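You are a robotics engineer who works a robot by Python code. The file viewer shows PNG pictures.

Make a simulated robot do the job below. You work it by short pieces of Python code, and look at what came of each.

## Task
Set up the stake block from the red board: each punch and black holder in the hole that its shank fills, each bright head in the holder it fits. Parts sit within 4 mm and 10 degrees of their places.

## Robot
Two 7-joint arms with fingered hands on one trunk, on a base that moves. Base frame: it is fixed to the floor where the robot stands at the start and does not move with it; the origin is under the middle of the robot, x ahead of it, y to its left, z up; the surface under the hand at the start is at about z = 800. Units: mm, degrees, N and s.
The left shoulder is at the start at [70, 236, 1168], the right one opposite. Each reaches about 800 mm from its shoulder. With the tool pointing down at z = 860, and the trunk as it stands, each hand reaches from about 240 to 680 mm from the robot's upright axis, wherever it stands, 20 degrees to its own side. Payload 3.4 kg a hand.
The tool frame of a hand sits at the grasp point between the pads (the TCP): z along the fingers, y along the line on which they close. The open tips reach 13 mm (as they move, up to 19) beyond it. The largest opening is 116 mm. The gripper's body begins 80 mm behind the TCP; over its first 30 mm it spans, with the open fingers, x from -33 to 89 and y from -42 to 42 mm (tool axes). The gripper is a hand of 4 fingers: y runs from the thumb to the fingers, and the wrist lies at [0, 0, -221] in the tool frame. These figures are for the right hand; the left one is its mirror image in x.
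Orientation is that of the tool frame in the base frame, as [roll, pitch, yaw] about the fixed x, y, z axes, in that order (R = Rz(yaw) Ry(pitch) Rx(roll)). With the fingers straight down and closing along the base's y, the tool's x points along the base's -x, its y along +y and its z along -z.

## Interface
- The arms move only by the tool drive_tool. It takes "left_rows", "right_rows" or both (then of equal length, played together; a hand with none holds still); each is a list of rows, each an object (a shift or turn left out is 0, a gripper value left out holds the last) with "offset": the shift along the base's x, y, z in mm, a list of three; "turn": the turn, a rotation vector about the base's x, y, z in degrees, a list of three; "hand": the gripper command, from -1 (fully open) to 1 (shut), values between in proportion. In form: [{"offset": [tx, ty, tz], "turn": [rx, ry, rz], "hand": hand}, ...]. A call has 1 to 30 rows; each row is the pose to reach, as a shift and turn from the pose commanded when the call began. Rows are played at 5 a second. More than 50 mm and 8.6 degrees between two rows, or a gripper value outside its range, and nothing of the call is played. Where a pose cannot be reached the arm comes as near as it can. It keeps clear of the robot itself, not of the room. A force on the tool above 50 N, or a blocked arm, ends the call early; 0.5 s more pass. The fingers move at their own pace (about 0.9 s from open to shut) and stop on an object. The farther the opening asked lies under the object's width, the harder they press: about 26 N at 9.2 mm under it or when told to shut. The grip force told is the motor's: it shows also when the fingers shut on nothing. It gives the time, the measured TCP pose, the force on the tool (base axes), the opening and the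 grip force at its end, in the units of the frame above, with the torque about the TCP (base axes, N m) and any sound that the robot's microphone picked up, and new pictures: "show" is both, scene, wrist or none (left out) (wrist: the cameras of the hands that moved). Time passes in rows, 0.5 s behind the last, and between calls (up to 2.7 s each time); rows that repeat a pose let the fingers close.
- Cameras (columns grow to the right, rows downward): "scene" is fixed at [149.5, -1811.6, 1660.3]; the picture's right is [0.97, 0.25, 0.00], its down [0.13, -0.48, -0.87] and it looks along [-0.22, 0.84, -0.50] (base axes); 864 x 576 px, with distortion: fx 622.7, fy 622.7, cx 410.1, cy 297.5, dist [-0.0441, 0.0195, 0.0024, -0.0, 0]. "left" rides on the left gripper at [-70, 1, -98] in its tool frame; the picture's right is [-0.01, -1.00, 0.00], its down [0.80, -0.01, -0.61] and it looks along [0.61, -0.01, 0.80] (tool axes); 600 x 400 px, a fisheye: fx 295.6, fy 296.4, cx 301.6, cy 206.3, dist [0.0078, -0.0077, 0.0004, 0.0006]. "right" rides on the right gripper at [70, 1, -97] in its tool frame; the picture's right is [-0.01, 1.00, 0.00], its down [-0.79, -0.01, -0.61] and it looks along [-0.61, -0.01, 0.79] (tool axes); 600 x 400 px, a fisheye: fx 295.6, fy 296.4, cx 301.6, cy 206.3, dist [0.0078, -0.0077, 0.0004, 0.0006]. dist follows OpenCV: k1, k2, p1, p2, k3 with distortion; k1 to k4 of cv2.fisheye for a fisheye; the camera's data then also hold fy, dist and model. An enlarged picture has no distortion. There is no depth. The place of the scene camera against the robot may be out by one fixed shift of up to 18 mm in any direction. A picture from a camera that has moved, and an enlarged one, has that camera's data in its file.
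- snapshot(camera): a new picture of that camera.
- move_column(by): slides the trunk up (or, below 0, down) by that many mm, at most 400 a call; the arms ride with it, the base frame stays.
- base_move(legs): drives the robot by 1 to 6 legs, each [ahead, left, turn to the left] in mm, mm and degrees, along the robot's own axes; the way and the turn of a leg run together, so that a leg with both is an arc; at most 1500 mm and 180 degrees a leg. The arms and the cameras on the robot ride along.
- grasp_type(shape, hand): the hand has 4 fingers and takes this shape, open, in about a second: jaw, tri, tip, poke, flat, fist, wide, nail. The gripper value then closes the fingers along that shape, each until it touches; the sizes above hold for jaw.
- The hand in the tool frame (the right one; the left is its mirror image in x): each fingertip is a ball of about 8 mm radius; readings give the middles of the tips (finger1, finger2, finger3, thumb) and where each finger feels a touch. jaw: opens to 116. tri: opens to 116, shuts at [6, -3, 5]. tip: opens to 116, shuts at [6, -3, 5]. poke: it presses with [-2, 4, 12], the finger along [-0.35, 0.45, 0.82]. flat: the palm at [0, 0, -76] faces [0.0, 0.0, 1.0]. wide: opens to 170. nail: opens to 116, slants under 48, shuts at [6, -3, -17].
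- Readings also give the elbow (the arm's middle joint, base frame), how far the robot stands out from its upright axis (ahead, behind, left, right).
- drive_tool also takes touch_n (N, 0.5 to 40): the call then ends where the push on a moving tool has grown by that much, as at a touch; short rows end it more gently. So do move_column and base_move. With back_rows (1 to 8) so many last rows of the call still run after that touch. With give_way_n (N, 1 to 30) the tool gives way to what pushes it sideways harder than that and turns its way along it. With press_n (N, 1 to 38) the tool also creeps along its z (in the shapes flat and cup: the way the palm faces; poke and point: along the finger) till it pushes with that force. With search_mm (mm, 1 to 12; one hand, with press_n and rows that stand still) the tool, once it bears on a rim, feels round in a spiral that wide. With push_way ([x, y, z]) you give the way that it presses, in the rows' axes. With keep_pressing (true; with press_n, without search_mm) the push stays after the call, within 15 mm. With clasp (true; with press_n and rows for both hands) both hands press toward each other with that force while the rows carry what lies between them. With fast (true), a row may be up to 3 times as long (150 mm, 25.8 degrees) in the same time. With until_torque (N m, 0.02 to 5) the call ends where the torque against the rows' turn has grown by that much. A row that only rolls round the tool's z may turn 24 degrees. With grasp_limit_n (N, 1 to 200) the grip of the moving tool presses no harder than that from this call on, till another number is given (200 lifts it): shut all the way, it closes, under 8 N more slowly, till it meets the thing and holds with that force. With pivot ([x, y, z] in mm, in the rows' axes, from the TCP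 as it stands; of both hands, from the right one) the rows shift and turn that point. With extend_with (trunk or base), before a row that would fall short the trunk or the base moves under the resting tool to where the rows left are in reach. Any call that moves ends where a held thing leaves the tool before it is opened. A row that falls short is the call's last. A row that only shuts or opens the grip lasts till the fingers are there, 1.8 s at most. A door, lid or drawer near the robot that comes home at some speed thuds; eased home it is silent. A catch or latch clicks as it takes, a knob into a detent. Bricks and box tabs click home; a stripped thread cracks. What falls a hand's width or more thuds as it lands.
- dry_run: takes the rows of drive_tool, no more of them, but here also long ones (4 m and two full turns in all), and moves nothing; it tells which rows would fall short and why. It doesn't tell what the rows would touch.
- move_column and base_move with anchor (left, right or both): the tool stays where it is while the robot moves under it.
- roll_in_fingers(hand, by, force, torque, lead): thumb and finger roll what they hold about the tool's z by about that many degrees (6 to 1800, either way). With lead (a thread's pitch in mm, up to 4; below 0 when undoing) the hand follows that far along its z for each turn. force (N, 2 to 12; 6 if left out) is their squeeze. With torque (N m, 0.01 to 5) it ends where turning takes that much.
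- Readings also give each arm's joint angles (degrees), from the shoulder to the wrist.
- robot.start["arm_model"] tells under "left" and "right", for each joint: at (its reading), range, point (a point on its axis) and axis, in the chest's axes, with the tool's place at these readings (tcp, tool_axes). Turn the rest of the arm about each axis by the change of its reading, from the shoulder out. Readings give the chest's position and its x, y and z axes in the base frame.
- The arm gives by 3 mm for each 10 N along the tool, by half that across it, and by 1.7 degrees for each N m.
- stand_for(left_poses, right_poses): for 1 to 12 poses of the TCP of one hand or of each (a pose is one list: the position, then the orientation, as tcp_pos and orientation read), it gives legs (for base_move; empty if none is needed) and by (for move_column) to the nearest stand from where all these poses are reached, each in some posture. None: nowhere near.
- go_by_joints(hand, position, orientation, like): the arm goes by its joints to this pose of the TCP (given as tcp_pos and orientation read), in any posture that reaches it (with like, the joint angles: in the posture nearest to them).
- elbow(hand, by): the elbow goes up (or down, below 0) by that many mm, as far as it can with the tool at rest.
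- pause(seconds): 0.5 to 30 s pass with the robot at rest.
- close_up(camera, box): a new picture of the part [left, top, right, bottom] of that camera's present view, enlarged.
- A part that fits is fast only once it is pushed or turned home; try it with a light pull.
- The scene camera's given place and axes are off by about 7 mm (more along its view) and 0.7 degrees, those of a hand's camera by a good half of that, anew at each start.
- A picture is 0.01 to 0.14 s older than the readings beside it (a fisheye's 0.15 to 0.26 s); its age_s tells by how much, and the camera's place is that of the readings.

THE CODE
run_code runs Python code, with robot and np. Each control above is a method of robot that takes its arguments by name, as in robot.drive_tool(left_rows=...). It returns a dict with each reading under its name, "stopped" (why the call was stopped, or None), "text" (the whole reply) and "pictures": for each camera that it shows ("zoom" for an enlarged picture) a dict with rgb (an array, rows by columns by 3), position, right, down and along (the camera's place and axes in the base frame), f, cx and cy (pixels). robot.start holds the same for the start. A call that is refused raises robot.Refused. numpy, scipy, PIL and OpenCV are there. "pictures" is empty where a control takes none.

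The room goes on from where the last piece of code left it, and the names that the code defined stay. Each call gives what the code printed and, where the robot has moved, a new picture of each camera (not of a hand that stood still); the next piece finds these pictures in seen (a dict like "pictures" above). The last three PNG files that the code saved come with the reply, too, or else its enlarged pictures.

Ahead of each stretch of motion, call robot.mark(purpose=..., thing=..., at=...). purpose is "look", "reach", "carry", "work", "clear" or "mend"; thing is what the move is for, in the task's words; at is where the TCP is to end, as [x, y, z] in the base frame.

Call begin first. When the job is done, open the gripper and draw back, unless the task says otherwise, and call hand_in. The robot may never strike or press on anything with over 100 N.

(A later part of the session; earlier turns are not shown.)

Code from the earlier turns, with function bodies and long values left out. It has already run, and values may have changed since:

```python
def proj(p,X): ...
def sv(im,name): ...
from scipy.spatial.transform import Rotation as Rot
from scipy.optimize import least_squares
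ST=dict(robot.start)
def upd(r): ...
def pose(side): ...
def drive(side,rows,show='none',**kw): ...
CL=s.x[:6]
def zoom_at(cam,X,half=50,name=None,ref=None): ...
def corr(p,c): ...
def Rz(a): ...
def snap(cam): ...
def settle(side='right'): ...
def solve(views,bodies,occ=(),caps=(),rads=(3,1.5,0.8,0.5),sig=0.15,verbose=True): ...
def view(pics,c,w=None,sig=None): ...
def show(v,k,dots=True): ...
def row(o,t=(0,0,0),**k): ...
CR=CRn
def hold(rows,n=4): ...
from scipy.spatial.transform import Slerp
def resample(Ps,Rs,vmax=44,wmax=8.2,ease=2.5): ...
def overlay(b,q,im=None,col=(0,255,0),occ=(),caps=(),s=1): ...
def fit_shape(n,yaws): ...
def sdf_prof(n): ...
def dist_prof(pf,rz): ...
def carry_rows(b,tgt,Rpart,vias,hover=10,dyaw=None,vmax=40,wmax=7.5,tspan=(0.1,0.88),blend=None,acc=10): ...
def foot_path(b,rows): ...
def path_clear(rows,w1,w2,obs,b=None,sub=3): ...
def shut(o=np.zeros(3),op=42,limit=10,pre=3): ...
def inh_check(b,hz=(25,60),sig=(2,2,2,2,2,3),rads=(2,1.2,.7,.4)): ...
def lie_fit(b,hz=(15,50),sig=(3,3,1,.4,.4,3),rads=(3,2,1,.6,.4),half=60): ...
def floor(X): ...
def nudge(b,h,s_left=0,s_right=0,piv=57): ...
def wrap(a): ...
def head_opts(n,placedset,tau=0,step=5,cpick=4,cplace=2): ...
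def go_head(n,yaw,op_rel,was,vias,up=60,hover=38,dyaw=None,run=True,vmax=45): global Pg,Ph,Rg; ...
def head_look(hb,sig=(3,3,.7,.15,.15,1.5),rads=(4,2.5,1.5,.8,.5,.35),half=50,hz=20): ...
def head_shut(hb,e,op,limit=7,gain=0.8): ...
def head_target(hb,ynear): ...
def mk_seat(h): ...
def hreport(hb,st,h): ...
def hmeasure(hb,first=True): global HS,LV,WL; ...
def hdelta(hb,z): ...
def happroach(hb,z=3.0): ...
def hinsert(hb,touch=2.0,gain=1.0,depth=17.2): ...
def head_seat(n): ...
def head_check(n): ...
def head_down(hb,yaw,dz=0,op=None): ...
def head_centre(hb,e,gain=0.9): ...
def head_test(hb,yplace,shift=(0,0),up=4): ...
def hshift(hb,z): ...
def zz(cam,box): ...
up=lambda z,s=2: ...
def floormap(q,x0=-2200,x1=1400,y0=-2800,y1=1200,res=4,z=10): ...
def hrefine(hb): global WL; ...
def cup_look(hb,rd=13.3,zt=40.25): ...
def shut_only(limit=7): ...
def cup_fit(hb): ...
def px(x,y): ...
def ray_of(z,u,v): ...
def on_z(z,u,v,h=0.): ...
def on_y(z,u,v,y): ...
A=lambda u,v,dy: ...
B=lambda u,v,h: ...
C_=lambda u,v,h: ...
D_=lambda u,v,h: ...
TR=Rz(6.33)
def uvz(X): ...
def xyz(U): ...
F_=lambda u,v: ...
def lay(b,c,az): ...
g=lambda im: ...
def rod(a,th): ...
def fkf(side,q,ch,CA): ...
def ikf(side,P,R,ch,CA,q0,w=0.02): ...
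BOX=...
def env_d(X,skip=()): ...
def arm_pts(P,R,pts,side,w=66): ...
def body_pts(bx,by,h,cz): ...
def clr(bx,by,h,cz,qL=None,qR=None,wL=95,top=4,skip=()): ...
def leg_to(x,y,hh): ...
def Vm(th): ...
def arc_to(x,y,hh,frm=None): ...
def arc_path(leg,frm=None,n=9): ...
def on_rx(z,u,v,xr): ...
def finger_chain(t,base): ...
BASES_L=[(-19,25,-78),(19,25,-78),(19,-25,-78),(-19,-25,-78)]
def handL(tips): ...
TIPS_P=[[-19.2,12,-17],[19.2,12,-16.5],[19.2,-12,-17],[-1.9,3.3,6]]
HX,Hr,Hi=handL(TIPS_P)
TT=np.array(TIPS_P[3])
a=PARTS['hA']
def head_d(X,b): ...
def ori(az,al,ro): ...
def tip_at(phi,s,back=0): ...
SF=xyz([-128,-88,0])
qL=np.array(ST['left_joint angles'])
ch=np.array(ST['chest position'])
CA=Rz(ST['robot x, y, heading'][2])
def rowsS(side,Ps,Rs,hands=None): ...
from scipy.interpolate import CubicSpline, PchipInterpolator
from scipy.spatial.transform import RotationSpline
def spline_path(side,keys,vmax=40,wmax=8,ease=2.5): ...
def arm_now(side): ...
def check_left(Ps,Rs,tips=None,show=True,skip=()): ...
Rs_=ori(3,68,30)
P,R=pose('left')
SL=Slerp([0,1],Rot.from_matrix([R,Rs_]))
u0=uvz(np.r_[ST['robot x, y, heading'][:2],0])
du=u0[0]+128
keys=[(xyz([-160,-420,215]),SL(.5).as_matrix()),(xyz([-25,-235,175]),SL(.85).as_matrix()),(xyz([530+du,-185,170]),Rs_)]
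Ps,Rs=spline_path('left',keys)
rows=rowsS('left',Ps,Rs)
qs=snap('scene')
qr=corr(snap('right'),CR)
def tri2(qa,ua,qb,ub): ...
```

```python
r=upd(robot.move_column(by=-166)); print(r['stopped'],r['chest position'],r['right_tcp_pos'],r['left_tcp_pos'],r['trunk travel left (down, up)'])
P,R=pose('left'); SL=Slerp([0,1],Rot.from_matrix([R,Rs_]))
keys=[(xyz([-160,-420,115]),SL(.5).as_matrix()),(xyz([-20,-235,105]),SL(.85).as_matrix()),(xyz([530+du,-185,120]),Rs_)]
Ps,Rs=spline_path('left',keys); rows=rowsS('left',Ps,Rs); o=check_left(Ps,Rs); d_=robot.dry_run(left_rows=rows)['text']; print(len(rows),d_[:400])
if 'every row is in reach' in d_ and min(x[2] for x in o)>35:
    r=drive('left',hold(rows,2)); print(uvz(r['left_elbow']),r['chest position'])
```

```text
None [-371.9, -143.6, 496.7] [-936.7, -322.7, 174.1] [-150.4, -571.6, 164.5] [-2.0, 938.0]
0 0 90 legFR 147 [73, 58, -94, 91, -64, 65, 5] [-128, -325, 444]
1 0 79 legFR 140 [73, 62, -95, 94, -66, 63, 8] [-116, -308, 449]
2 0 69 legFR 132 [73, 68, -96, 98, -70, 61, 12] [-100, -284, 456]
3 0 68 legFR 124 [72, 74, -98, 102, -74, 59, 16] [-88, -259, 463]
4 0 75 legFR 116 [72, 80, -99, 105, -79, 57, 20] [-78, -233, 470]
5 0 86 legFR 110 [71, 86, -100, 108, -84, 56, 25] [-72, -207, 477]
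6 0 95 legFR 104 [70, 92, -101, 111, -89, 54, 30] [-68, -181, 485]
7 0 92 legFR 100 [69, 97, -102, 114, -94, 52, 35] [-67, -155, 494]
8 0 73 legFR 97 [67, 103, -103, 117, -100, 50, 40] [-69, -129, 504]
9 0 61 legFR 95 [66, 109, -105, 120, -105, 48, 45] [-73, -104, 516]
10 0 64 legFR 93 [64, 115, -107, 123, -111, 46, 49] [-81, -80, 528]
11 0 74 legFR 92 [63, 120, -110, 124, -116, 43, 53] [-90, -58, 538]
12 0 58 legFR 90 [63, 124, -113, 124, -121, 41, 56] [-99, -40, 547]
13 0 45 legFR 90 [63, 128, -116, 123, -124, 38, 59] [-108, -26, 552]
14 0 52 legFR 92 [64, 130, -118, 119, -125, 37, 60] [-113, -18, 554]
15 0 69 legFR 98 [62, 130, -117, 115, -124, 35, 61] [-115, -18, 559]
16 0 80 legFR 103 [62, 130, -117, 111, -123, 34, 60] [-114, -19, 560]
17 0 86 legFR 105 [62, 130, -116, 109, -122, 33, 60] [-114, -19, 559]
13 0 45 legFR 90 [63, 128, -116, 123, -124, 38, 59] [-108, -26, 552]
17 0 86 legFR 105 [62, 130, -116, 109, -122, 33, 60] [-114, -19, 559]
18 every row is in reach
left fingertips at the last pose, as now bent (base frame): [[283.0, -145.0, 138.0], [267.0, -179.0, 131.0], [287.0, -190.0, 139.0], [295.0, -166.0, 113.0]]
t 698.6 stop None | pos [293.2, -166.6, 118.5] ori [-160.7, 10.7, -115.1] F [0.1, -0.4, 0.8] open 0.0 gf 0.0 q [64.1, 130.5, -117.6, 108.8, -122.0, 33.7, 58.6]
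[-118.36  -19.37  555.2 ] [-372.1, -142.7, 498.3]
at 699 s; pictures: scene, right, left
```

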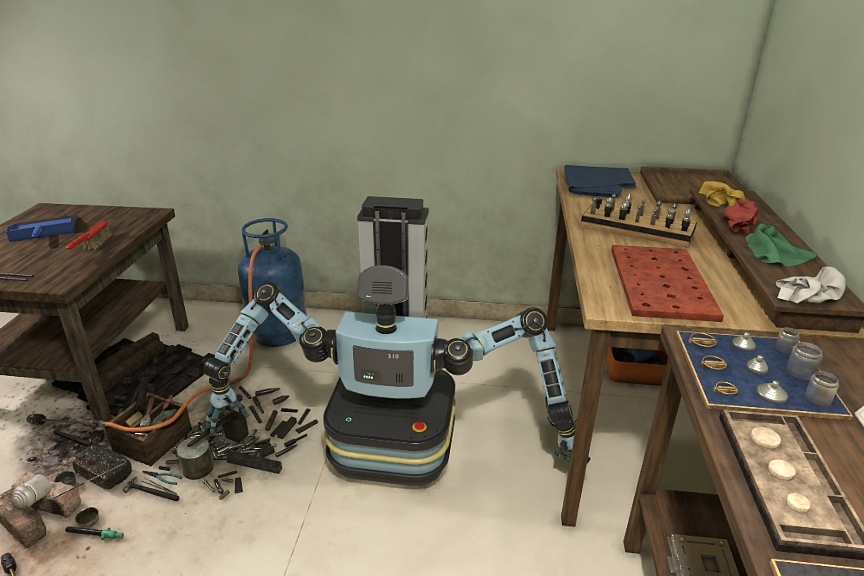

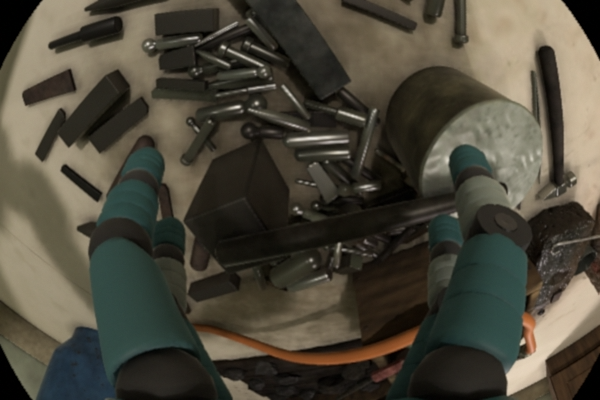

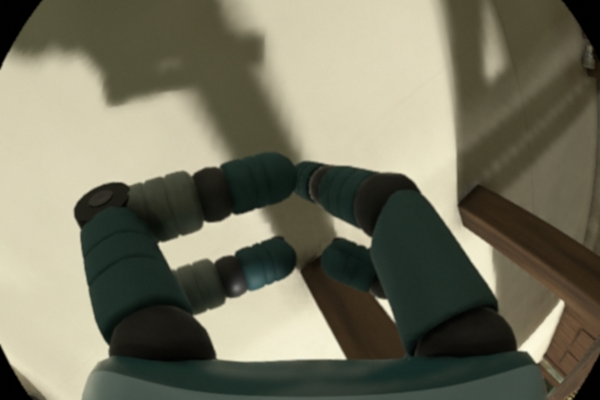

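```python
ql=corr(snap('left'),CL)
Z1=corr(zz('left',[270,220,370,320]),CL); Z2=corr(zz('left',[430,160,530,260]),CL); uv=proj(ql,a['t']+a['R'][:,2]*25); print(uv)
z3=zz('left',[max(0,uv[0]-35),max(0,uv[1]-45),min(600,uv[0]+35),uv[1]+45]); Z3=corr(z3,CL)
sv(np.hstack([g(Z1['rgb']),g(Z2['rgb']),g(overlay(a,Z3,s=2))]),'a1.png')
```

```text
[589.37  57.95]
at 699 s; pictures: a1.png
```

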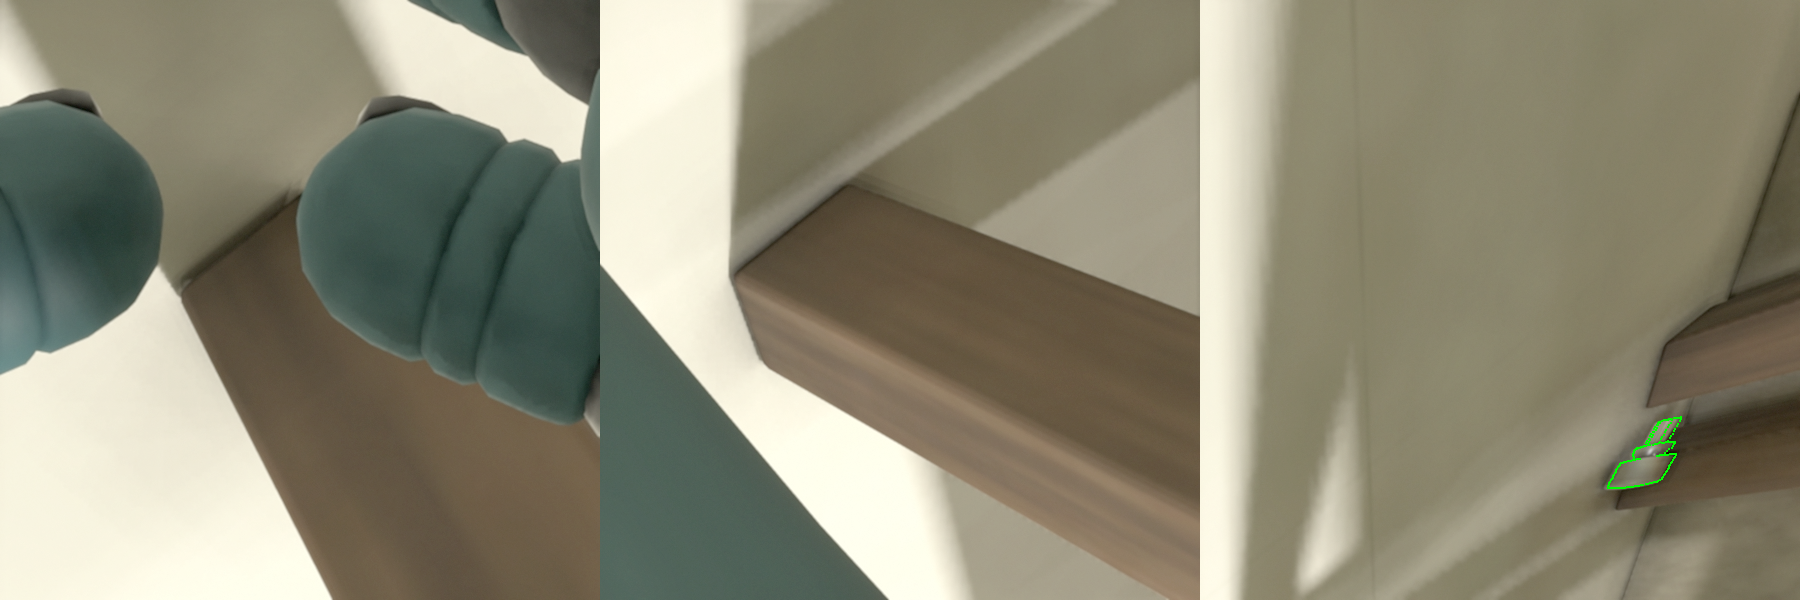

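```python
print('front leg',uvz(on_z(Z1,182,291,0)).round(0),uvz(on_z(Z1,300,193,0)).round(0),'2nd',uvz(on_z(Z2,134,275,0)).round(0),uvz(on_z(Z2,249,183,0)).round(0),uvz(on_z(Z2,163,362,0)).round(0))
print('rear',[uvz(on_z(Z3,u,v,0)).round(0) for u,v in ((528,299),(465,344),(448,407),(416,508))])
qL=np.array(ST['left_joint angles']); qR=np.array(ST['right_joint angles'])
_bp=body_pts
def body_pts(bx,by,h,cz):
    p=_bp(bx,by,h,cz); g_=lambda xs,ys,zs:np.array([[x,y,z] for x in xs for y in ys for z in zs],float)@Rz(h).T+[bx,by,0]
    p['col']=g_((-170,-55),(-108,0,108),np.arange(300,950,25)); p['rhead']=g_((12,70,135),(-80,0,80),cz+np.arange(165,325,20)); return p
bx,by,h=ST['robot x, y, heading']
for s in np.linspace(0,1,7): print(clr(bx+(SF[0]-bx)*s,by+(SF[1]-by)*s,h,498,qL,qR,wL=30,top=4))
print(leg_to(SF[0],SF[1],h))
```

```text
front leg [  30. -325.    0.] [  57. -325.    0.] 2nd [ 224. -407.    0.] [ 266. -407.    0.] [ 223. -447.    0.]
rear [array([ 740., -327.,   -0.]), array([ 677., -323.,    0.]), array([ 681., -366.,    0.]), array([ 680., -446.,    0.])]
[(-30, 'righthand', 'scrap'), (43, 'base', 'scrap'), (92, 'left', 'floor'), (98, 'lefthand', 'legFR')]
[(-30, 'righthand', 'scrap'), (85, 'leftarm', 'apronF'), (92, 'left', 'floor'), (100, 'leftarm', 'legFR')]
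[(-30, 'righthand', 'scrap'), (68, 'leftarm', 'apronF'), (92, 'left', 'floor'), (115, 'leftarm', 'legFR')]
[(-30, 'righthand', 'scrap'), (76, 'leftarm', 'apronF'), (92, 'left', 'floor'), (139, 'leftarm', 'top')]
[(-30, 'righthand', 'scrap'), (92, 'left', 'floor'), (106, 'leftarm', 'legFR'), (108, 'leftarm', 'apronF')]
[(36, 'righthand', 'scrap'), (62, 'base', 'legFR'), (90, 'leftarm', 'legFR'), (92, 'left', 'floor')]
[(17, 'base', 'legFR'), (18, 'col', 'top'), (48, 'rhead', 'top'), (48, 'col', 'apronF')]
[-7.183372191345372, 449.82034202832455, 0.0]
at 699 s; pictures: none, as the robot has not moved
```

```python
BOX['legFR']=((29,76),(-370,-324),(0,766)); BOX['leg2F']=((222,268),(-450,-405),(0,800)); BOX['legRR']=((677,724),(-367,-322),(0,766)); BOX['leg2R']=((678,724),(-448,-404),(0,800)); BOX['shelf']=((222,724),(-1400,-404),(230,265)); BOX['scrap']=((-1500,-885),(-450,200),(0,115))
SF=xyz([-128,-85,0]); T1=xyz([-178,-85,0])
r=upd(robot.base_move(legs=[leg_to(T1[0],T1[1],h)])); print(r['stopped'],r['robot x, y, heading'],uvz(np.r_[r['robot x, y, heading'][:2],0]),r['chest position'],r['left_contact_force'],[l for l in r['text'].split('\n') if 'heard' in l])
ZA=zz('scene',[480,180,660,300]); ZB2=zz('scene',[480,400,660,520]); sv(np.hstack([ZA['rgb'],ZB2['rgb']]),'a1.png')
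```

```text
None [28.1, -97.3, -84.8] [-174.62  -87.58    0.  ] [28.4, -98.2, 497.9] [0.5, -0.4, -0.6] []
at 701 s; pictures: scene, right, left, a1.png
```

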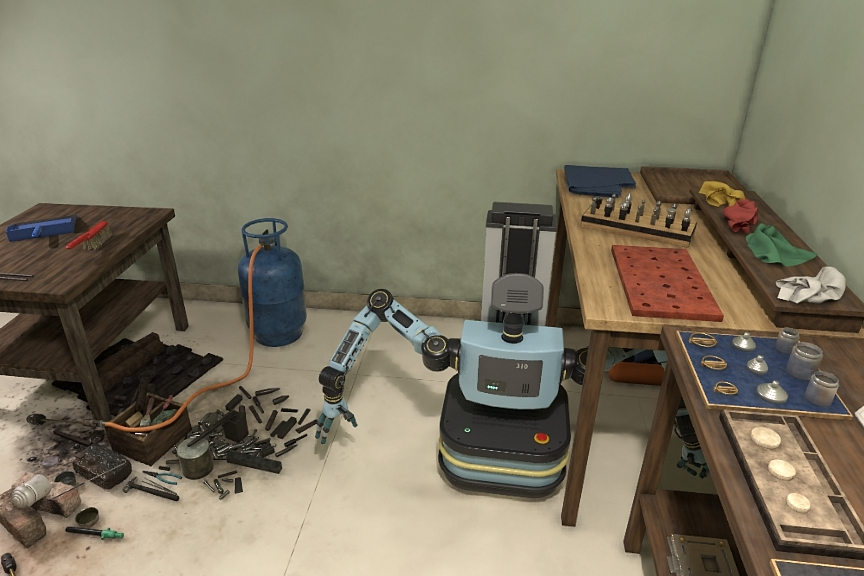

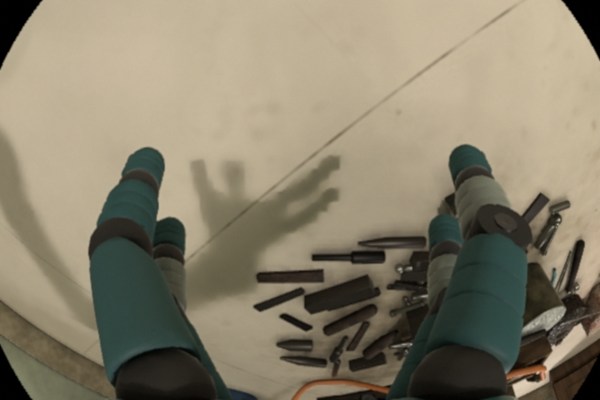

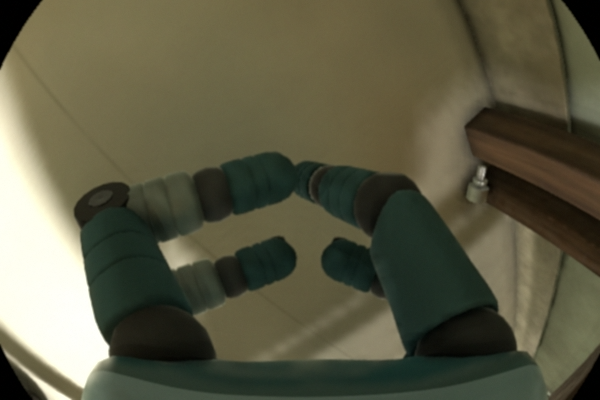

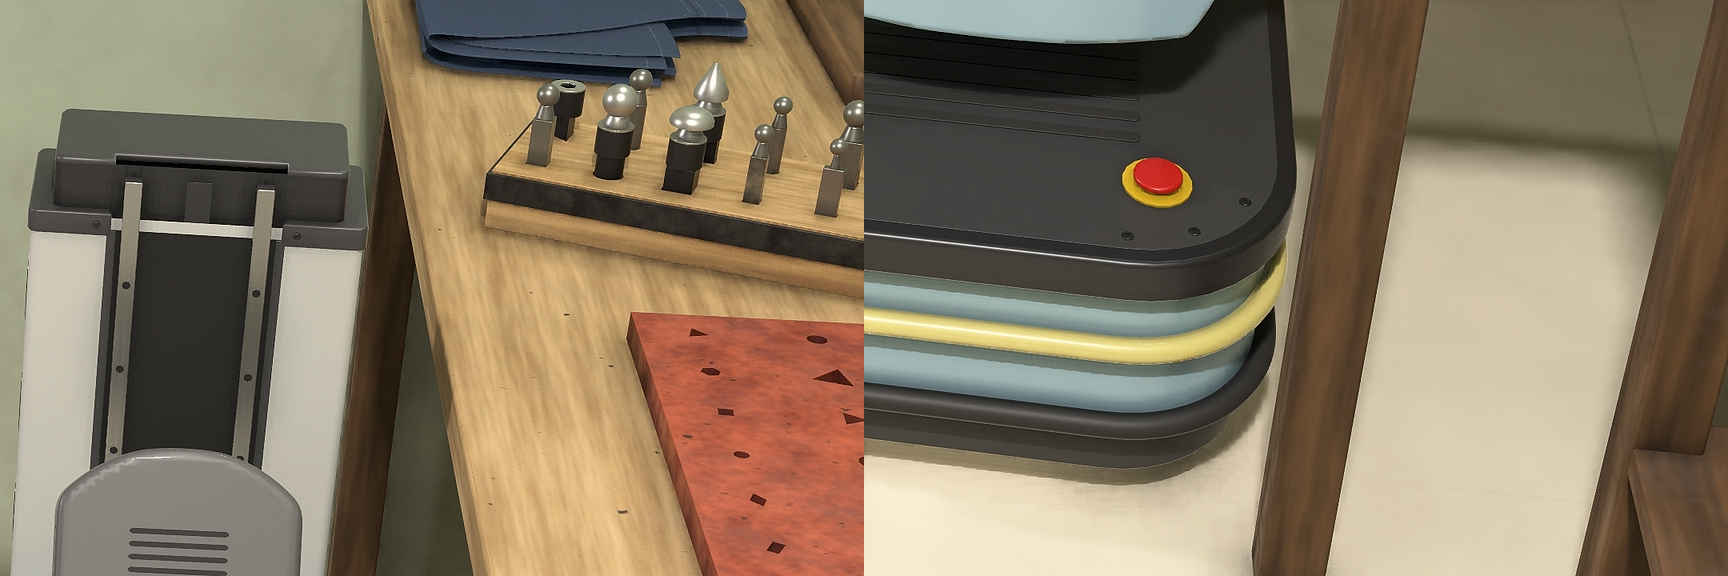

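```python
bx,by,h=ST['robot x, y, heading']
def on_rxw(z,u,v,xr):
    C,d=ray_of(z,u,v); Cr=Rz(-h)@(C-[bx,by,0]); dr=Rz(-h)@d; return C+d*(xr-Cr[0])/dr[0]
print('col edge',uvz(on_rxw(ZA,355,330,-55)).round(0),uvz(on_rxw(ZA,366,235,-55)).round(0),'table edge',uvz(on_z(ZA,425,300,800)).round(0),uvz(on_z(ZA,455,430,800)).round(0))
ql=corr(snap('left'),CL); z=zoom_at('left',a['t']+a['R'][:,2]*22,32,ref=ql); a['sig']=np.array([6,6,.3,.1,.1,8]); a['piv']=33
v=view([z],CL); solve([v],[a],rads=(5,3,2,1.2,.6,.4)); print(uvz(a['t']),uvz(a['t']+a['R'][:,2]*33),a['sd'],np.degrees(np.arctan2(a['R'][1,2],a['R'][0,2])))
Z1=corr(zoom_at('left',xyz([680,-390,0]),65,ref=ql),CL)
sv(np.hstack([up({'rgb':g(overlay(a,v['q'][0],s=2))},1),g(Z1['rgb'])]),'a1.png'); sv(up({'rgb':g(Z1['rgb'])},2),'a2.png')
```

```text
col edge [-57. -35. 837.] [-58. -35. 904.] table edge [  1. 101. 800.] [  6. -95. 800.]
v0/part n52 med0.10 in98%
[ 671.77 -377.53   12.91] [ 652.72 -404.48   12.97] [0.25 0.29 0.23 0.09 0.1  0.23] -118.92398659234243
at 701 s; pictures: a1.png, a2.png
```

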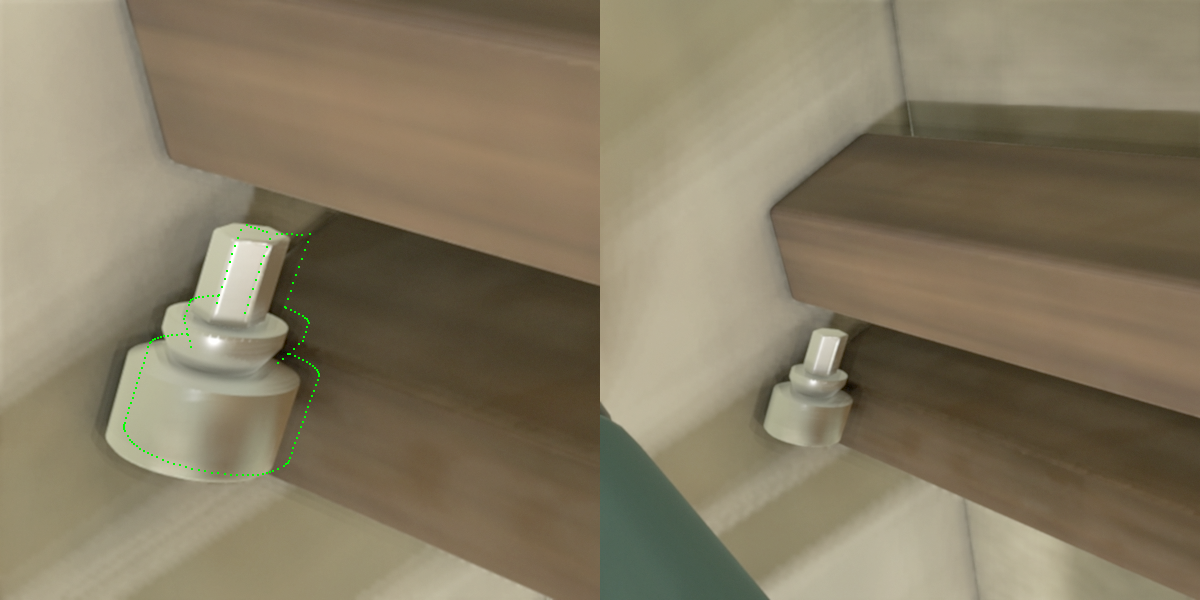

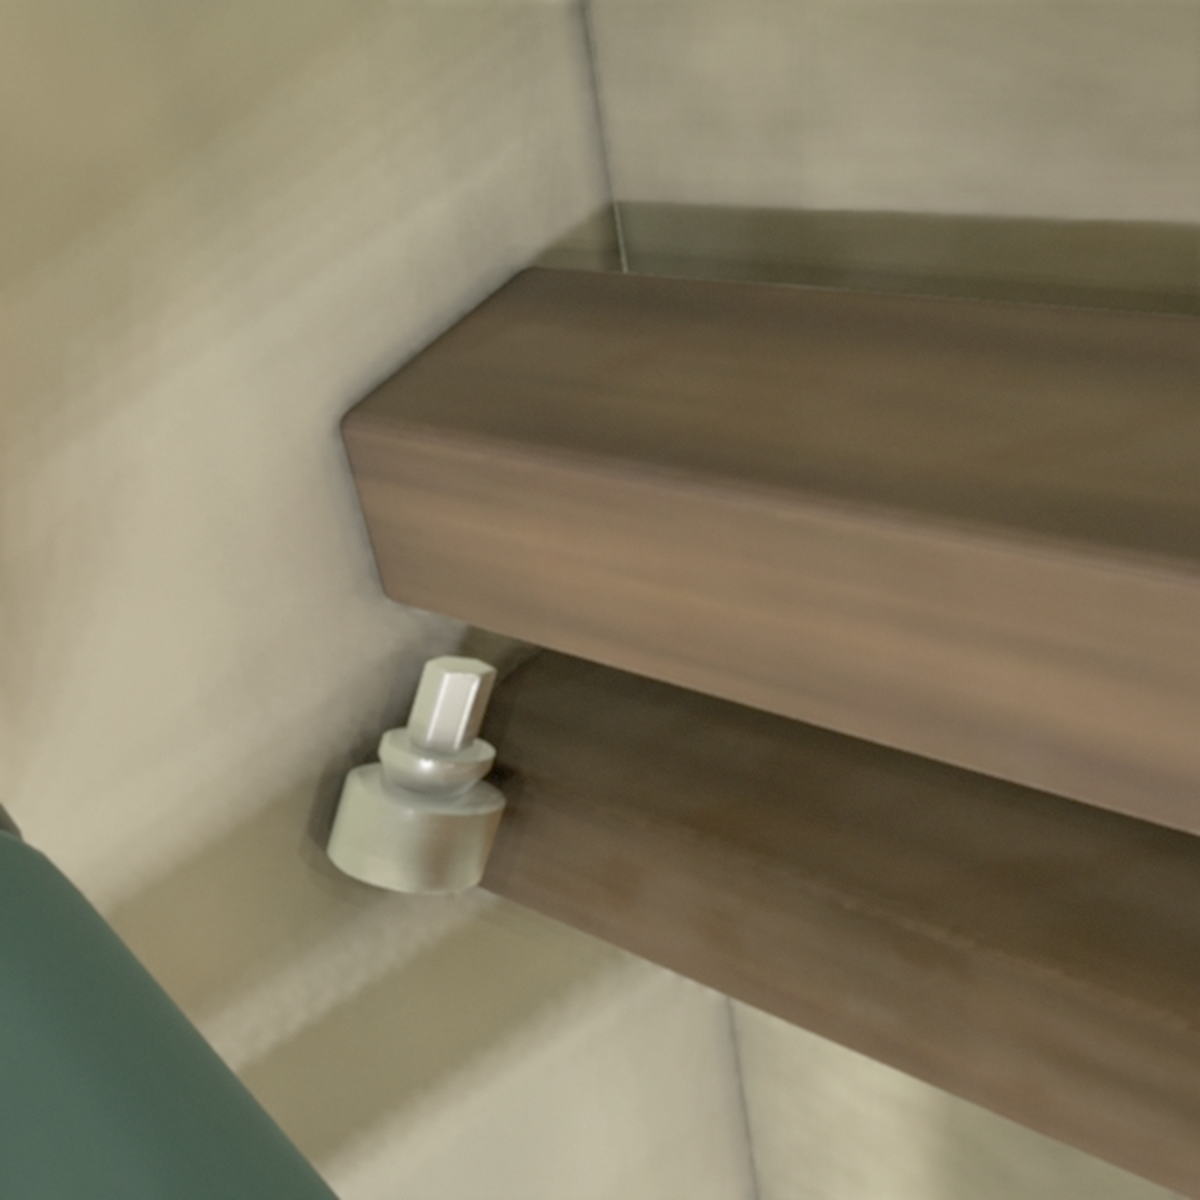

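```python
q0=v['q'][0]; f0=on_z(q0,251,232,13); c0=on_z(q0,203,415,13); print(uvz(f0),uvz(c0),np.linalg.norm(f0-c0))
az=np.degrees(np.arctan2(*(c0-f0)[1::-1])); lay(a,f0+(c0-f0)/np.linalg.norm(c0-f0)*33,az); a['sig']=np.array([4,4,1.5,.1,.1,8])
solve([v],[a],rads=(2.5,1.5,1,.6,.4)); print(uvz(a['t']),uvz(a['t']+a['R'][:,2]*33),a['sd'],np.degrees(np.arctan2(a['R'][1,2],a['R'][0,2])))
print([uvz(on_z(Z1,u/2,v_/2,0)).round(1) for u,v_ in ((532,267),(341,424),(386,596),(540,648),(497,688))])
# vertical edges of the second leg: plane through camera
def edge_line(z,p1,p2):
    C,d1=ray_of(z,*p1); _,d2=ray_of(z,*p2); d=(d1[:2]/np.linalg.norm(d1[:2])+d2[:2]/np.linalg.norm(d2[:2]))/2; return uvz(np.r_[C[:2],0])[:2],(np.r_[d,0]@TR)[:2]
for nm,p1,p2 in (('2nd right edge',(490/2,892/2),(1190/2,1190/2)),('2nd corner',(520/2,790/2),(1190/2,1025/2)),('work right edge',(386/2,596/2),(1199/2,833/2))):
    c_,d_=edge_line(Z1,p1,p2); print(nm,[ (u_,round(c_[1]+d_[1]*(u_-c_[0])/d_[0],1)) for u_ in (665,670,675,680)])
sv(up({'rgb':g(overlay(a,v['q'][0],s=2))},1),'a1.png')
```

```text
[ 666.7  -374.77   13.  ] [ 649.14 -405.2    13.  ] 35.12732526184533
v0/part n126 med0.06 in99%
[ 666.09 -373.95   13.81] [ 648.22 -401.7    13.85] [0.2  0.25 0.2  0.09 0.1  0.19] -116.45712663679963
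[array([ 709.5, -320.4,    0. ]), array([ 666.3, -321.1,    0. ]), array([ 666.5, -361.9,    0. ]), array([ 696.8, -401.3,    0. ]), array([ 685.4, -402.7,    0. ])]
2nd right edge [(665, np.float64(-439.6)), (670, np.float64(-447.8)), (675, np.float64(-456.1)), (680, np.float64(-464.4))]
2nd corner [(665, np.float64(-401.1)), (670, np.float64(-408.3)), (675, np.float64(-415.5)), (680, np.float64(-422.8))]
work right edge [(665, np.float64(-360.2)), (670, np.float64(-366.3)), (675, np.float64(-372.4)), (680, np.float64(-378.6))]
at 701 s; pictures: a1.png
```

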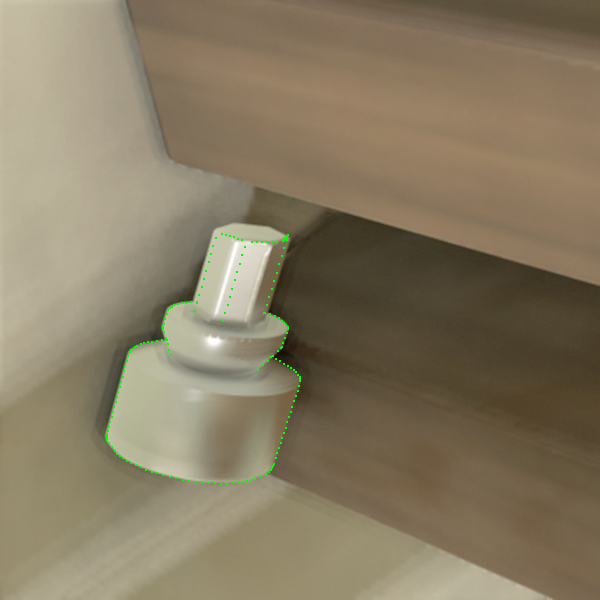

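```python
BOX['legRR']=((665.5,710),(-362.5,-320),(0,766)); BOX['leg2R']=((665.5,710),(-443,-402),(0,800)); BOX['shelf']=((218,710),(-1400,-401),(230,265))
ax_=a['R'][:,2].copy(); nrm=np.array([-ax_[1],ax_[0],0]); nrm*=np.sign(nrm[0]); print(ax_,nrm)
SF=xyz([-137,-86,0]); SH=np.r_[SF[:2],498]+Rz(h)@[66.7,236.5,0]; print(uvz(SH))
sp=sdf_prof('hA')
def head_d(X,b):
    U=(X-b['t'])@b['R']; return dist_prof(sp,np.c_[np.hypot(U[:,0],U[:,1]),U[:,2]])
def hook_search(phi,s,azs,als,ros,lim=570):
    res_=[]; m=np.ones(len(HX),bool); m[45:47]=False; m2=m.copy(); m2[47]=False
    T=tip_at(phi,s); T2=tip_at(60,s,14); a2=dict(a,t=a['t']-nrm*14)
    for az in azs:
      for al in als:
        for ro in ros:
            R=ori(az,al,ro); P=T-R@TT; W=P-221*R[:,2]
            if np.linalg.norm(W-SH)>lim: continue
            X=P+HX@R.T; E=env_d(X[m]); ce=min((E[k]-Hr[m]).min() for k in('legRR','leg2R','shelf'))
            chd=(head_d(X[m2],a)-Hr[m2]).min(); X2=X+T2-T; ch2=(head_d(X2[m2],a2)-Hr[m2]).min(); fl=(X2[m2,2]-Hr[m2]).min()-0.8
            res_.append((min(ce,chd+2,ch2+3,fl),az,al,ro,ce,chd,ch2,fl,np.linalg.norm(W-SH)))
    res_.sort(reverse=True); return res_
for x in hook_search(25,34,range(-40,16,5),range(35,61,3),list(range(-90,91,10))+[180])[:16]: print(np.round(x,0))
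print(uvz(tip_at(25,34)))
```

```text
[-0.45 -0.9   0.  ] [ 0.9  -0.45  0.  ]
[  98.14 -157.35  498.  ]
[  4.  10.  38.  60.   4.   7.   3.   5. 565.]
[  3.   5.  38.  60.   5.   6.   0.   5. 558.]
[  3. -20.  44.  30.   3.  10.   0.   4. 543.]
[  3. -15.  44.  30.   3.  10.   2.   4. 543.]
[  3. -15.  47.  40.   3.  10.   0.   9. 546.]
[  2.  10.  35. -60.   6.   5.  -1.   5. 563.]
[  2. -20.  47.  30.   2.  11.   1.   8. 545.]
[  2.  10.  38.  70.   5.   6.  -1.  11. 565.]
[  2. -15.  44.  40.   4.   9.  -1.   6. 543.]
[  2. -15.  47.  30.   2.  11.   3.   8. 546.]
[  2. -25.  44.  20.   2.  11.   1.   4. 544.]
[  2. -20.  44.  20.   2.  11.   3.   4. 543.]
[  2.  10.  38. -60.   2.   6.  -0.   8. 562.]
[  2. -15.  44.  20.   2.  12.   5.   4. 543.]
[  2. -25.  44.  30.   3.   9.  -1.   4. 544.]
[  2.  10.  35.  60.   5.   6.   2.   2. 566.]
[ 655.39 -407.5    33.52]
at 701 s; pictures: none, as the robot has not moved
```

```python
SF=xyz([-140,-85,0]); print(clr(SF[0],SF[1],h,498,np.array(ST['left_joint angles']),None,wL=30))
r=upd(robot.base_move(legs=[leg_to(SF[0],SF[1],h)])); print(r['stopped'],r['robot x, y, heading'],uvz(np.r_[r['robot x, y, heading'][:2],0]),r['chest position'],r['left_contact_force'],[l for l in r['text'].split('\n') if 'heard' in l])
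def lfit(b,rads=(3,2,1.2,.6,.4),half=None,sig=(4,4,1.5,.1,.1,5),caps=True,name='a1.png'):
    ql=corr(settle('left'),CL); P,R=pose('left'); c=b['t']+b['R'][:,2]*22; half=half or max(26,296*30/np.linalg.norm(c-ql['position'])); z=zoom_at('left',c,half,ref=ql); b['sig']=np.array(sig,float); b['piv']=33
    cp=[]
    for t,bs in zip(ST['left_fingertips'],BASES_L):
        B_,K,T=finger_chain(t,bs); cp+=[(P+R@T,P+R@K,10.),(P+R@K,P+R@B_,13.)]
    v=view([z],CL); solve([v],[b],caps=cp if caps else (),rads=rads); G=b['t']+b['R'][:,2]*33
    print('foot',uvz(b['t']).round(1),'centre',uvz(G).round(1),'az',round(np.degrees(np.arctan2(b['R'][1,2],b['R'][0,2])),1),'el',round(np.degrees(np.arcsin(b['R'][2,2])),1),'in tool',(R.T@(G-P)).round(2),b['sd'].round(2))
    sv(np.hstack([g(show(v,0)),g(overlay(b,v['q'][0],s=2))]),name); return v
v=lfit(a)
```

```text
[(18, 'base', 'legFR'), (29, 'col', 'top'), (59, 'col', 'apronF'), (60, 'rhead', 'top')]
None [60.2, -92.1, -85.1] [-142.14  -85.95    0.  ] [62.6, -91.3, 498.0] [0.8, 0.1, 0.1] []
v0/part n122 med0.06 in98%
foot [ 666.3 -373.4   15.4] centre [ 648.4 -401.1   15.4] az -116.5 el 0.1 in tool [ 132.33 -184.67  149.32] [0.18 0.27 0.22 0.09 0.1  0.18]
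at 702 s; pictures: scene, right, left, a1.png
```

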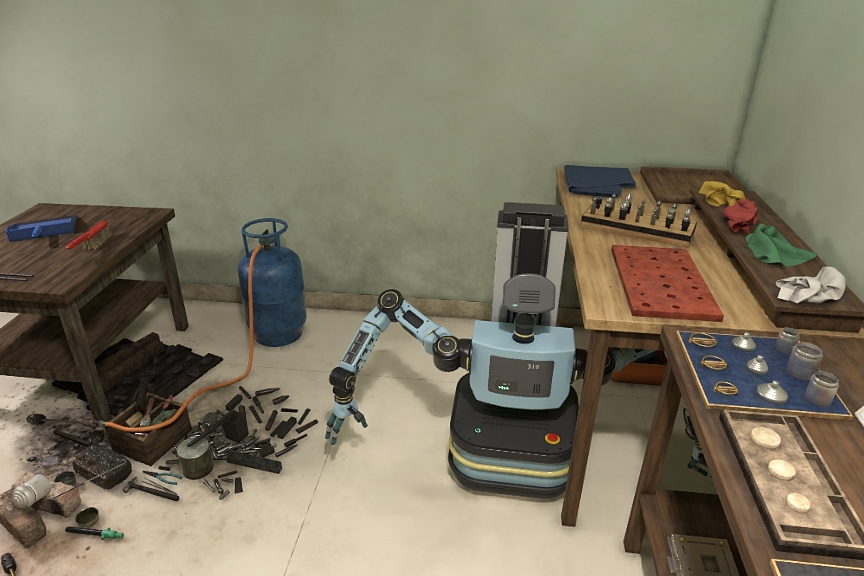

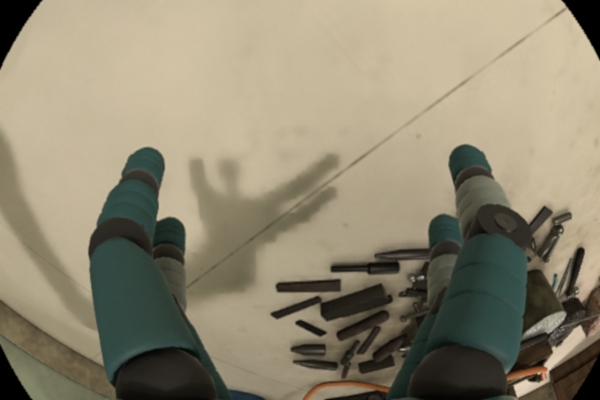

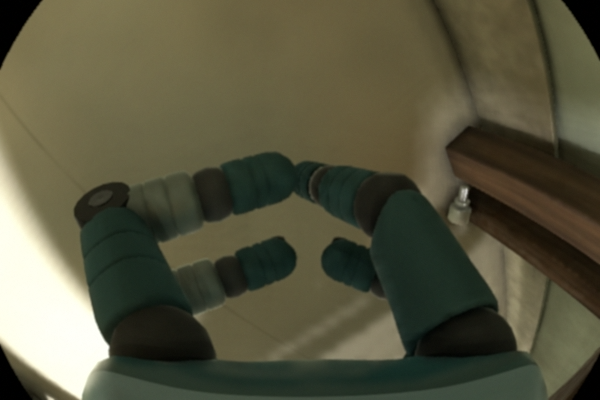

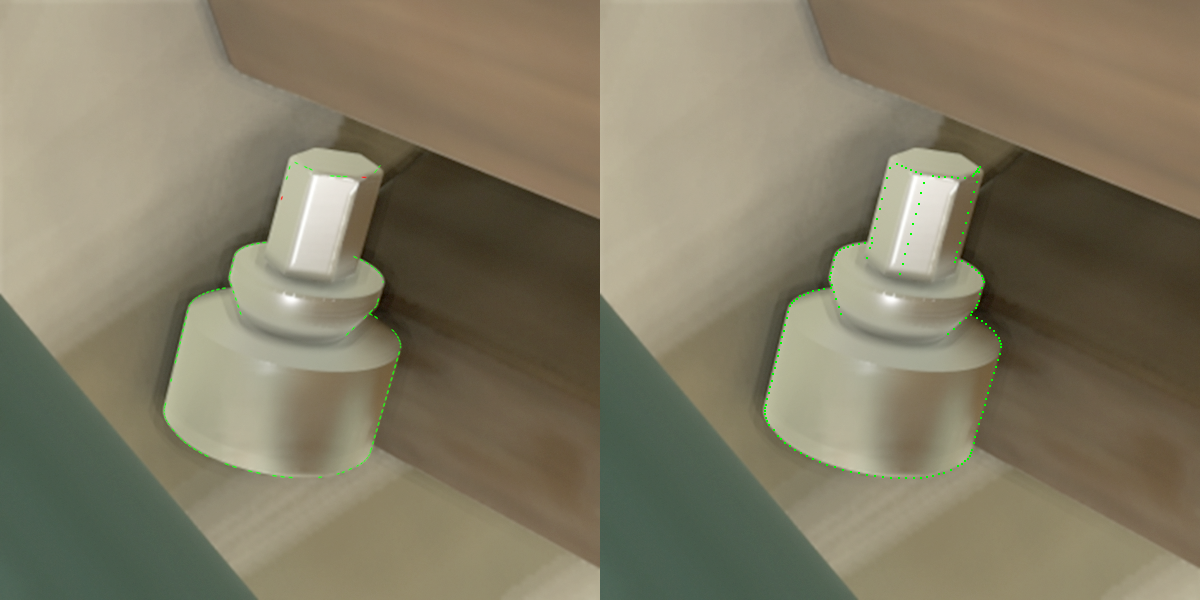

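```python
ax_=a['R'][:,2].copy(); ax_[2]=0; nrm=np.array([-ax_[1],ax_[0],0]); nrm*=np.sign(nrm[0])
Rk=ori(-15,46,30); Pk=tip_at(25,34)-Rk@TT; Ppre=Pk-nrm*20+[0,0,18]
P,R=pose('left'); SL=Slerp([0,1],Rot.from_matrix([R,Rk]))
Ps,Rs=spline_path('left',[(Ppre-nrm*45+[0,0,30],SL(.85).as_matrix()),(Ppre,Rk)],vmax=30,wmax=6,ease=3); rows=rowsS('left',Ps,Rs); o=check_left(Ps,Rs,tips=TIPS_P)
d_=robot.dry_run(left_rows=rowsS('left',list(Ps)+[Pk],list(Rs)+[Rk]))['text']; print(len(rows),d_[:400])
if 'every row is in reach' in d_ and min(x[2] for x in o)>12:
    robot.mark(purpose='mend',thing='fallen bright head (roll it off the table leg)',at=[float(x) for x in Pk])
    r=drive('left',hold(rows,4)); print(uvz(r['left_elbow']),r['chest position'],r['left_fingertips'],'aim',Ppre.round(1)); v=lfit(a,rads=(4,3,2,1.2,.6,.4))
```

```text
0 0 88 legFR 103 [65, 130, -118, 109, -124, 35, 60] [326, -17, 552]
1 0 88 legFR 103 [66, 128, -117, 109, -126, 36, 62] [330, -23, 546]
2 0 88 legFR 102 [68, 125, -117, 108, -130, 38, 65] [337, -33, 537]
3 0 88 legFR 100 [70, 121, -117, 106, -134, 39, 68] [345, -46, 527]
4 0 79 shelf 97 [71, 117, -118, 103, -138, 40, 70] [353, -63, 518]
5 0 59 shelf 93 [73, 113, -119, 100, -141, 39, 73] [359, -81, 509]
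6 0 44 shelf 87 [74, 108, -121, 95, -144, 38, 76] [365, -102, 500]
7 0 34 shelf 79 [74, 102, -123, 89, -147, 36, 79] [368, -126, 493]
8 0 21 shelf 67 [74, 96, -126, 82, -150, 32, 83] [370, -152, 484]
9 0 12 shelf 52 [71, 90, -128, 73, -152, 27, 90] [368, -180, 474]
10 0 9 shelf 41 [68, 85, -130, 67, -154, 24, 95] [365, -199, 464]
11 0 8 shelf 36 [66, 83, -130, 64, -155, 22, 98] [363, -207, 459]
11 0 8 shelf 36 [66, 83, -130, 64, -155, 22, 98] [363, -207, 459]
11 0 8 shelf 36 [66, 83, -130, 64, -155, 22, 98] [363, -207, 459]
12 every row is in reach
left fingertips at the last pose, as now bent (base frame): [[875.0, -301.0, 56.0], [853.0, -328.0, 42.0], [865.0, -344.0, 57.0], [888.0, -326.0, 37.0]]
at 702 s; pictures: scene
```

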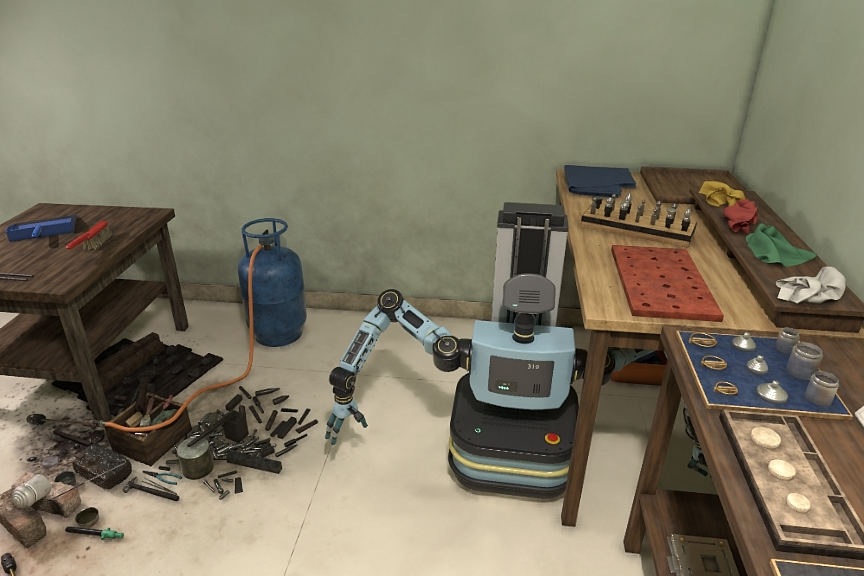

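```python
print(np.round(hook_search(25,34,[-28,-25,-22],[43,45,47],[15,20,25,30])[:8],0))
Rk=ori(-25,45,22); Pk=tip_at(25,34)-Rk@TT; Ppre=Pk-nrm*20+[0,0,18]
P,R=pose('left'); SL=Slerp([0,1],Rot.from_matrix([R,Rk]))
Ps,Rs=spline_path('left',[(Ppre-nrm*50+[0,0,25],SL(.92).as_matrix()),(Ppre,Rk)],vmax=30,wmax=6,ease=3); rows=rowsS('left',Ps,Rs); o=check_left(list(Ps)+[Pk],list(Rs)+[Rk],tips=TIPS_P)
d_=robot.dry_run(left_rows=rowsS('left',list(Ps)+[Pk],list(Rs)+[Rk]))['text']; print(len(rows),d_[:400])
if 'every row is in reach' in d_ and min(x[2] for x in o[:-1])>15:
    robot.mark(purpose='mend',thing='fallen bright head (roll it off the table leg)',at=[float(x) for x in Pk])
    r=drive('left',hold(rows,4)); print(uvz(r['left_elbow']),r['chest position'],r['left_fingertips'],'aim',Ppre.round(1)); v=lfit(a,rads=(4,3,2,1.2,.6,.4))
```

```text
[[  3. -22.  45.  30.   3.  10.   0.   7. 543.]
 [  3. -25.  43.  25.   3.  10.  -0.   4. 542.]
 [  3. -22.  43.  25.   3.  10.   1.   4. 542.]
 [  2. -22.  43.  30.   3.   9.  -1.   4. 542.]
 [  2. -25.  45.  25.   2.  10.   0.   6. 544.]
 [  2. -22.  45.  25.   2.  11.   1.   6. 543.]
 [  2. -28.  43.  20.   2.  10.   0.   4. 544.]
 [  2. -25.  43.  20.   2.  11.   1.   4. 542.]]
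0 0 88 legFR 103 [65, 130, -118, 109, -124, 34, 60] [325, -17, 552]
1 0 88 legFR 103 [66, 128, -118, 109, -127, 35, 62] [328, -20, 546]
2 0 88 legFR 101 [69, 126, -118, 108, -132, 36, 65] [334, -26, 536]
3 0 88 legFR 99 [72, 123, -120, 107, -138, 36, 69] [340, -36, 524]
4 0 83 shelf 95 [75, 120, -122, 105, -144, 36, 72] [347, -47, 512]
5 0 71 shelf 89 [79, 116, -126, 101, -150, 34, 75] [353, -61, 501]
6 0 59 shelf 80 [83, 112, -130, 96, -156, 32, 79] [358, -78, 490]
7 0 51 shelf 69 [87, 107, -135, 90, -161, 29, 85] [364, -100, 481]
8 0 47 shelf 58 [98, 104, -147, 83, -164, 26, 87] [366, -119, 468]
9 6 35 shelf 46 [89, 93, -147, 74, -164, 20, 98] [369, -165, 474]
10 0 25 leg2R 38 [-41, 80, -8, 67, -164, 19, 88] [364, -152, 442]
11 0 19 leg2R 34 [-34, 78, -13, 64, -162, 18, 83] [362, -152, 432]
12 0 1 leg2R 16 [-12, 72, -27, 51, -150, 14, 63] [350, -168, 396]
12 0 1 leg2R 16 [-12, 72, -27, 51, -150, 14, 63] [350, -168, 396]
12 0 1 leg2R 16 [-12, 72, -27, 51, -150, 14, 63] [350, -168, 396]
12 left hand would fall short: row 10, 11, 12, 13 (row 10: joint 3, 5 at its end (1 is at the shoulder); short by 18.0 mm and 1.0 degrees; another posture of the arm reaches the last pose; with extend_with the robot looks for a place from which the rows are in reach)
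left fingertips at the last pose, as now bent (base frame): [[877.0, -298.0, 53.0], [853.0, -325.0, 43.0], [864.0, -340.0, 59.0], [888.
at 702 s; pictures: scene
```

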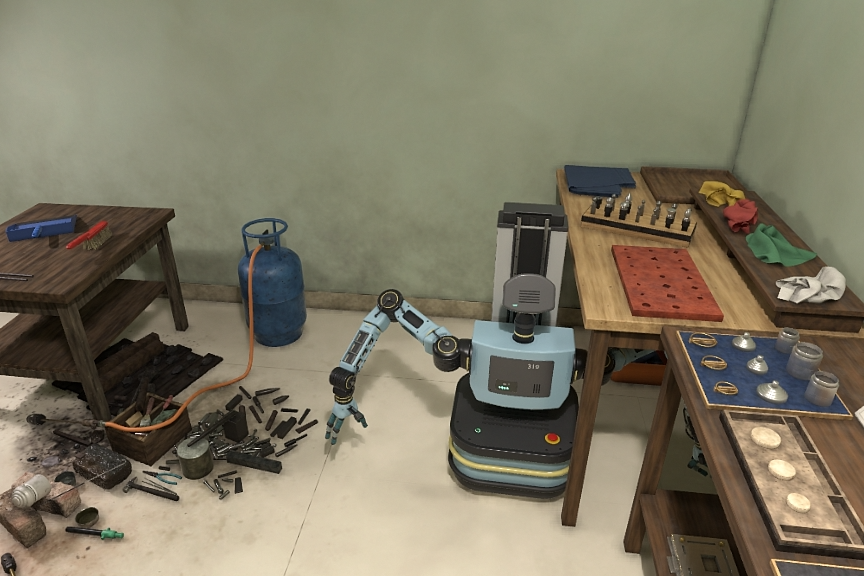

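```python
P,R=pose('left')
for az,al,ro in ((-17,45,30),(-19,45,30),(-21,45,30),(-19,47,30),(-21,48,30),(-19,43,30)):
    Rk=ori(az,al,ro); Pk=tip_at(25,34)-Rk@TT; Ppre=Pk-nrm*20+[0,0,14]; SL=Slerp([0,1],Rot.from_matrix([R,Rk]))
    Ps,Rs=spline_path('left',[(Ppre-nrm*40+[0,0,14],SL(.85).as_matrix()),(Ppre,Rk)],vmax=30,wmax=6,ease=3); Pa=list(Ps)+[Pk,Pk-nrm*30]; Ra=list(Rs)+[Rk,Rk]
    o=check_left(Pa,Ra,tips=TIPS_P,show=False,skip=('legRR','leg2R')); d_=robot.dry_run(left_rows=rowsS('left',Pa,Ra))['text']
    print((az,al,ro),'shelf',min(x[2] for x in o),o[-3][5],o[-2][5],o[-1][5],d_[:70].replace('\n',' '),np.round(hook_search(25,34,[az],[al],[ro])[0][4:8]))
```

```text
(-17, 45, 30) shelf 11 [67, 82, -134, 64, -163, 21, 106] [62, 73, -138, 52, -162, 15, 114] [31, 82, -93, 64, -164, 23, 101] every row is in reach left fingertips at the last pose, as now bent (b [ 3. 10.  1.  7.]
(-19, 45, 30) shelf 16 [41, 84, -103, 64, -164, 21, 100] [40, 77, -105, 52, -160, 15, 98] [-12, 80, -41, 64, -164, 23, 88] every row is in reach left fingertips at the last pose, as now bent (b [ 3. 10.  1.  7.]
(-21, 45, 30) shelf 20 [-3, 83, -53, 64, -164, 20, 91] [6, 76, -57, 52, -155, 16, 76] [-26, 76, -20, 64, -164, 23, 78] every row is in reach left fingertips at the last pose, as now bent (b [ 3. 10.  0.  7.]
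(-19, 47, 30) shelf 11 [66, 83, -132, 63, -160, 18, 101] [61, 74, -135, 51, -158, 11, 108] [51, 82, -117, 63, -164, 19, 104] every row is in reach left fingertips at the last pose, as now bent (b [ 2. 11.  1.  9.]
(-21, 48, 30) shelf 13 [64, 84, -130, 62, -159, 15, 98] [57, 76, -129, 50, -157, 9, 103] [47, 83, -112, 63, -164, 17, 101] every row is in reach left fingertips at the last pose, as now bent (b [ 1. 11.  1. 11.]
(-19, 43, 30) shelf 21 [-29, 74, -12, 64, -164, 26, 74] [-13, 68, -20, 52, -159, 22, 61] [-29, 58, 9, 64, -164, 29, 48] left hand would fall short: row 11, 14 (row 11: joint 3, 5 at its end  [3. 9. 0. 4.]
at 702 s; pictures: scene
```

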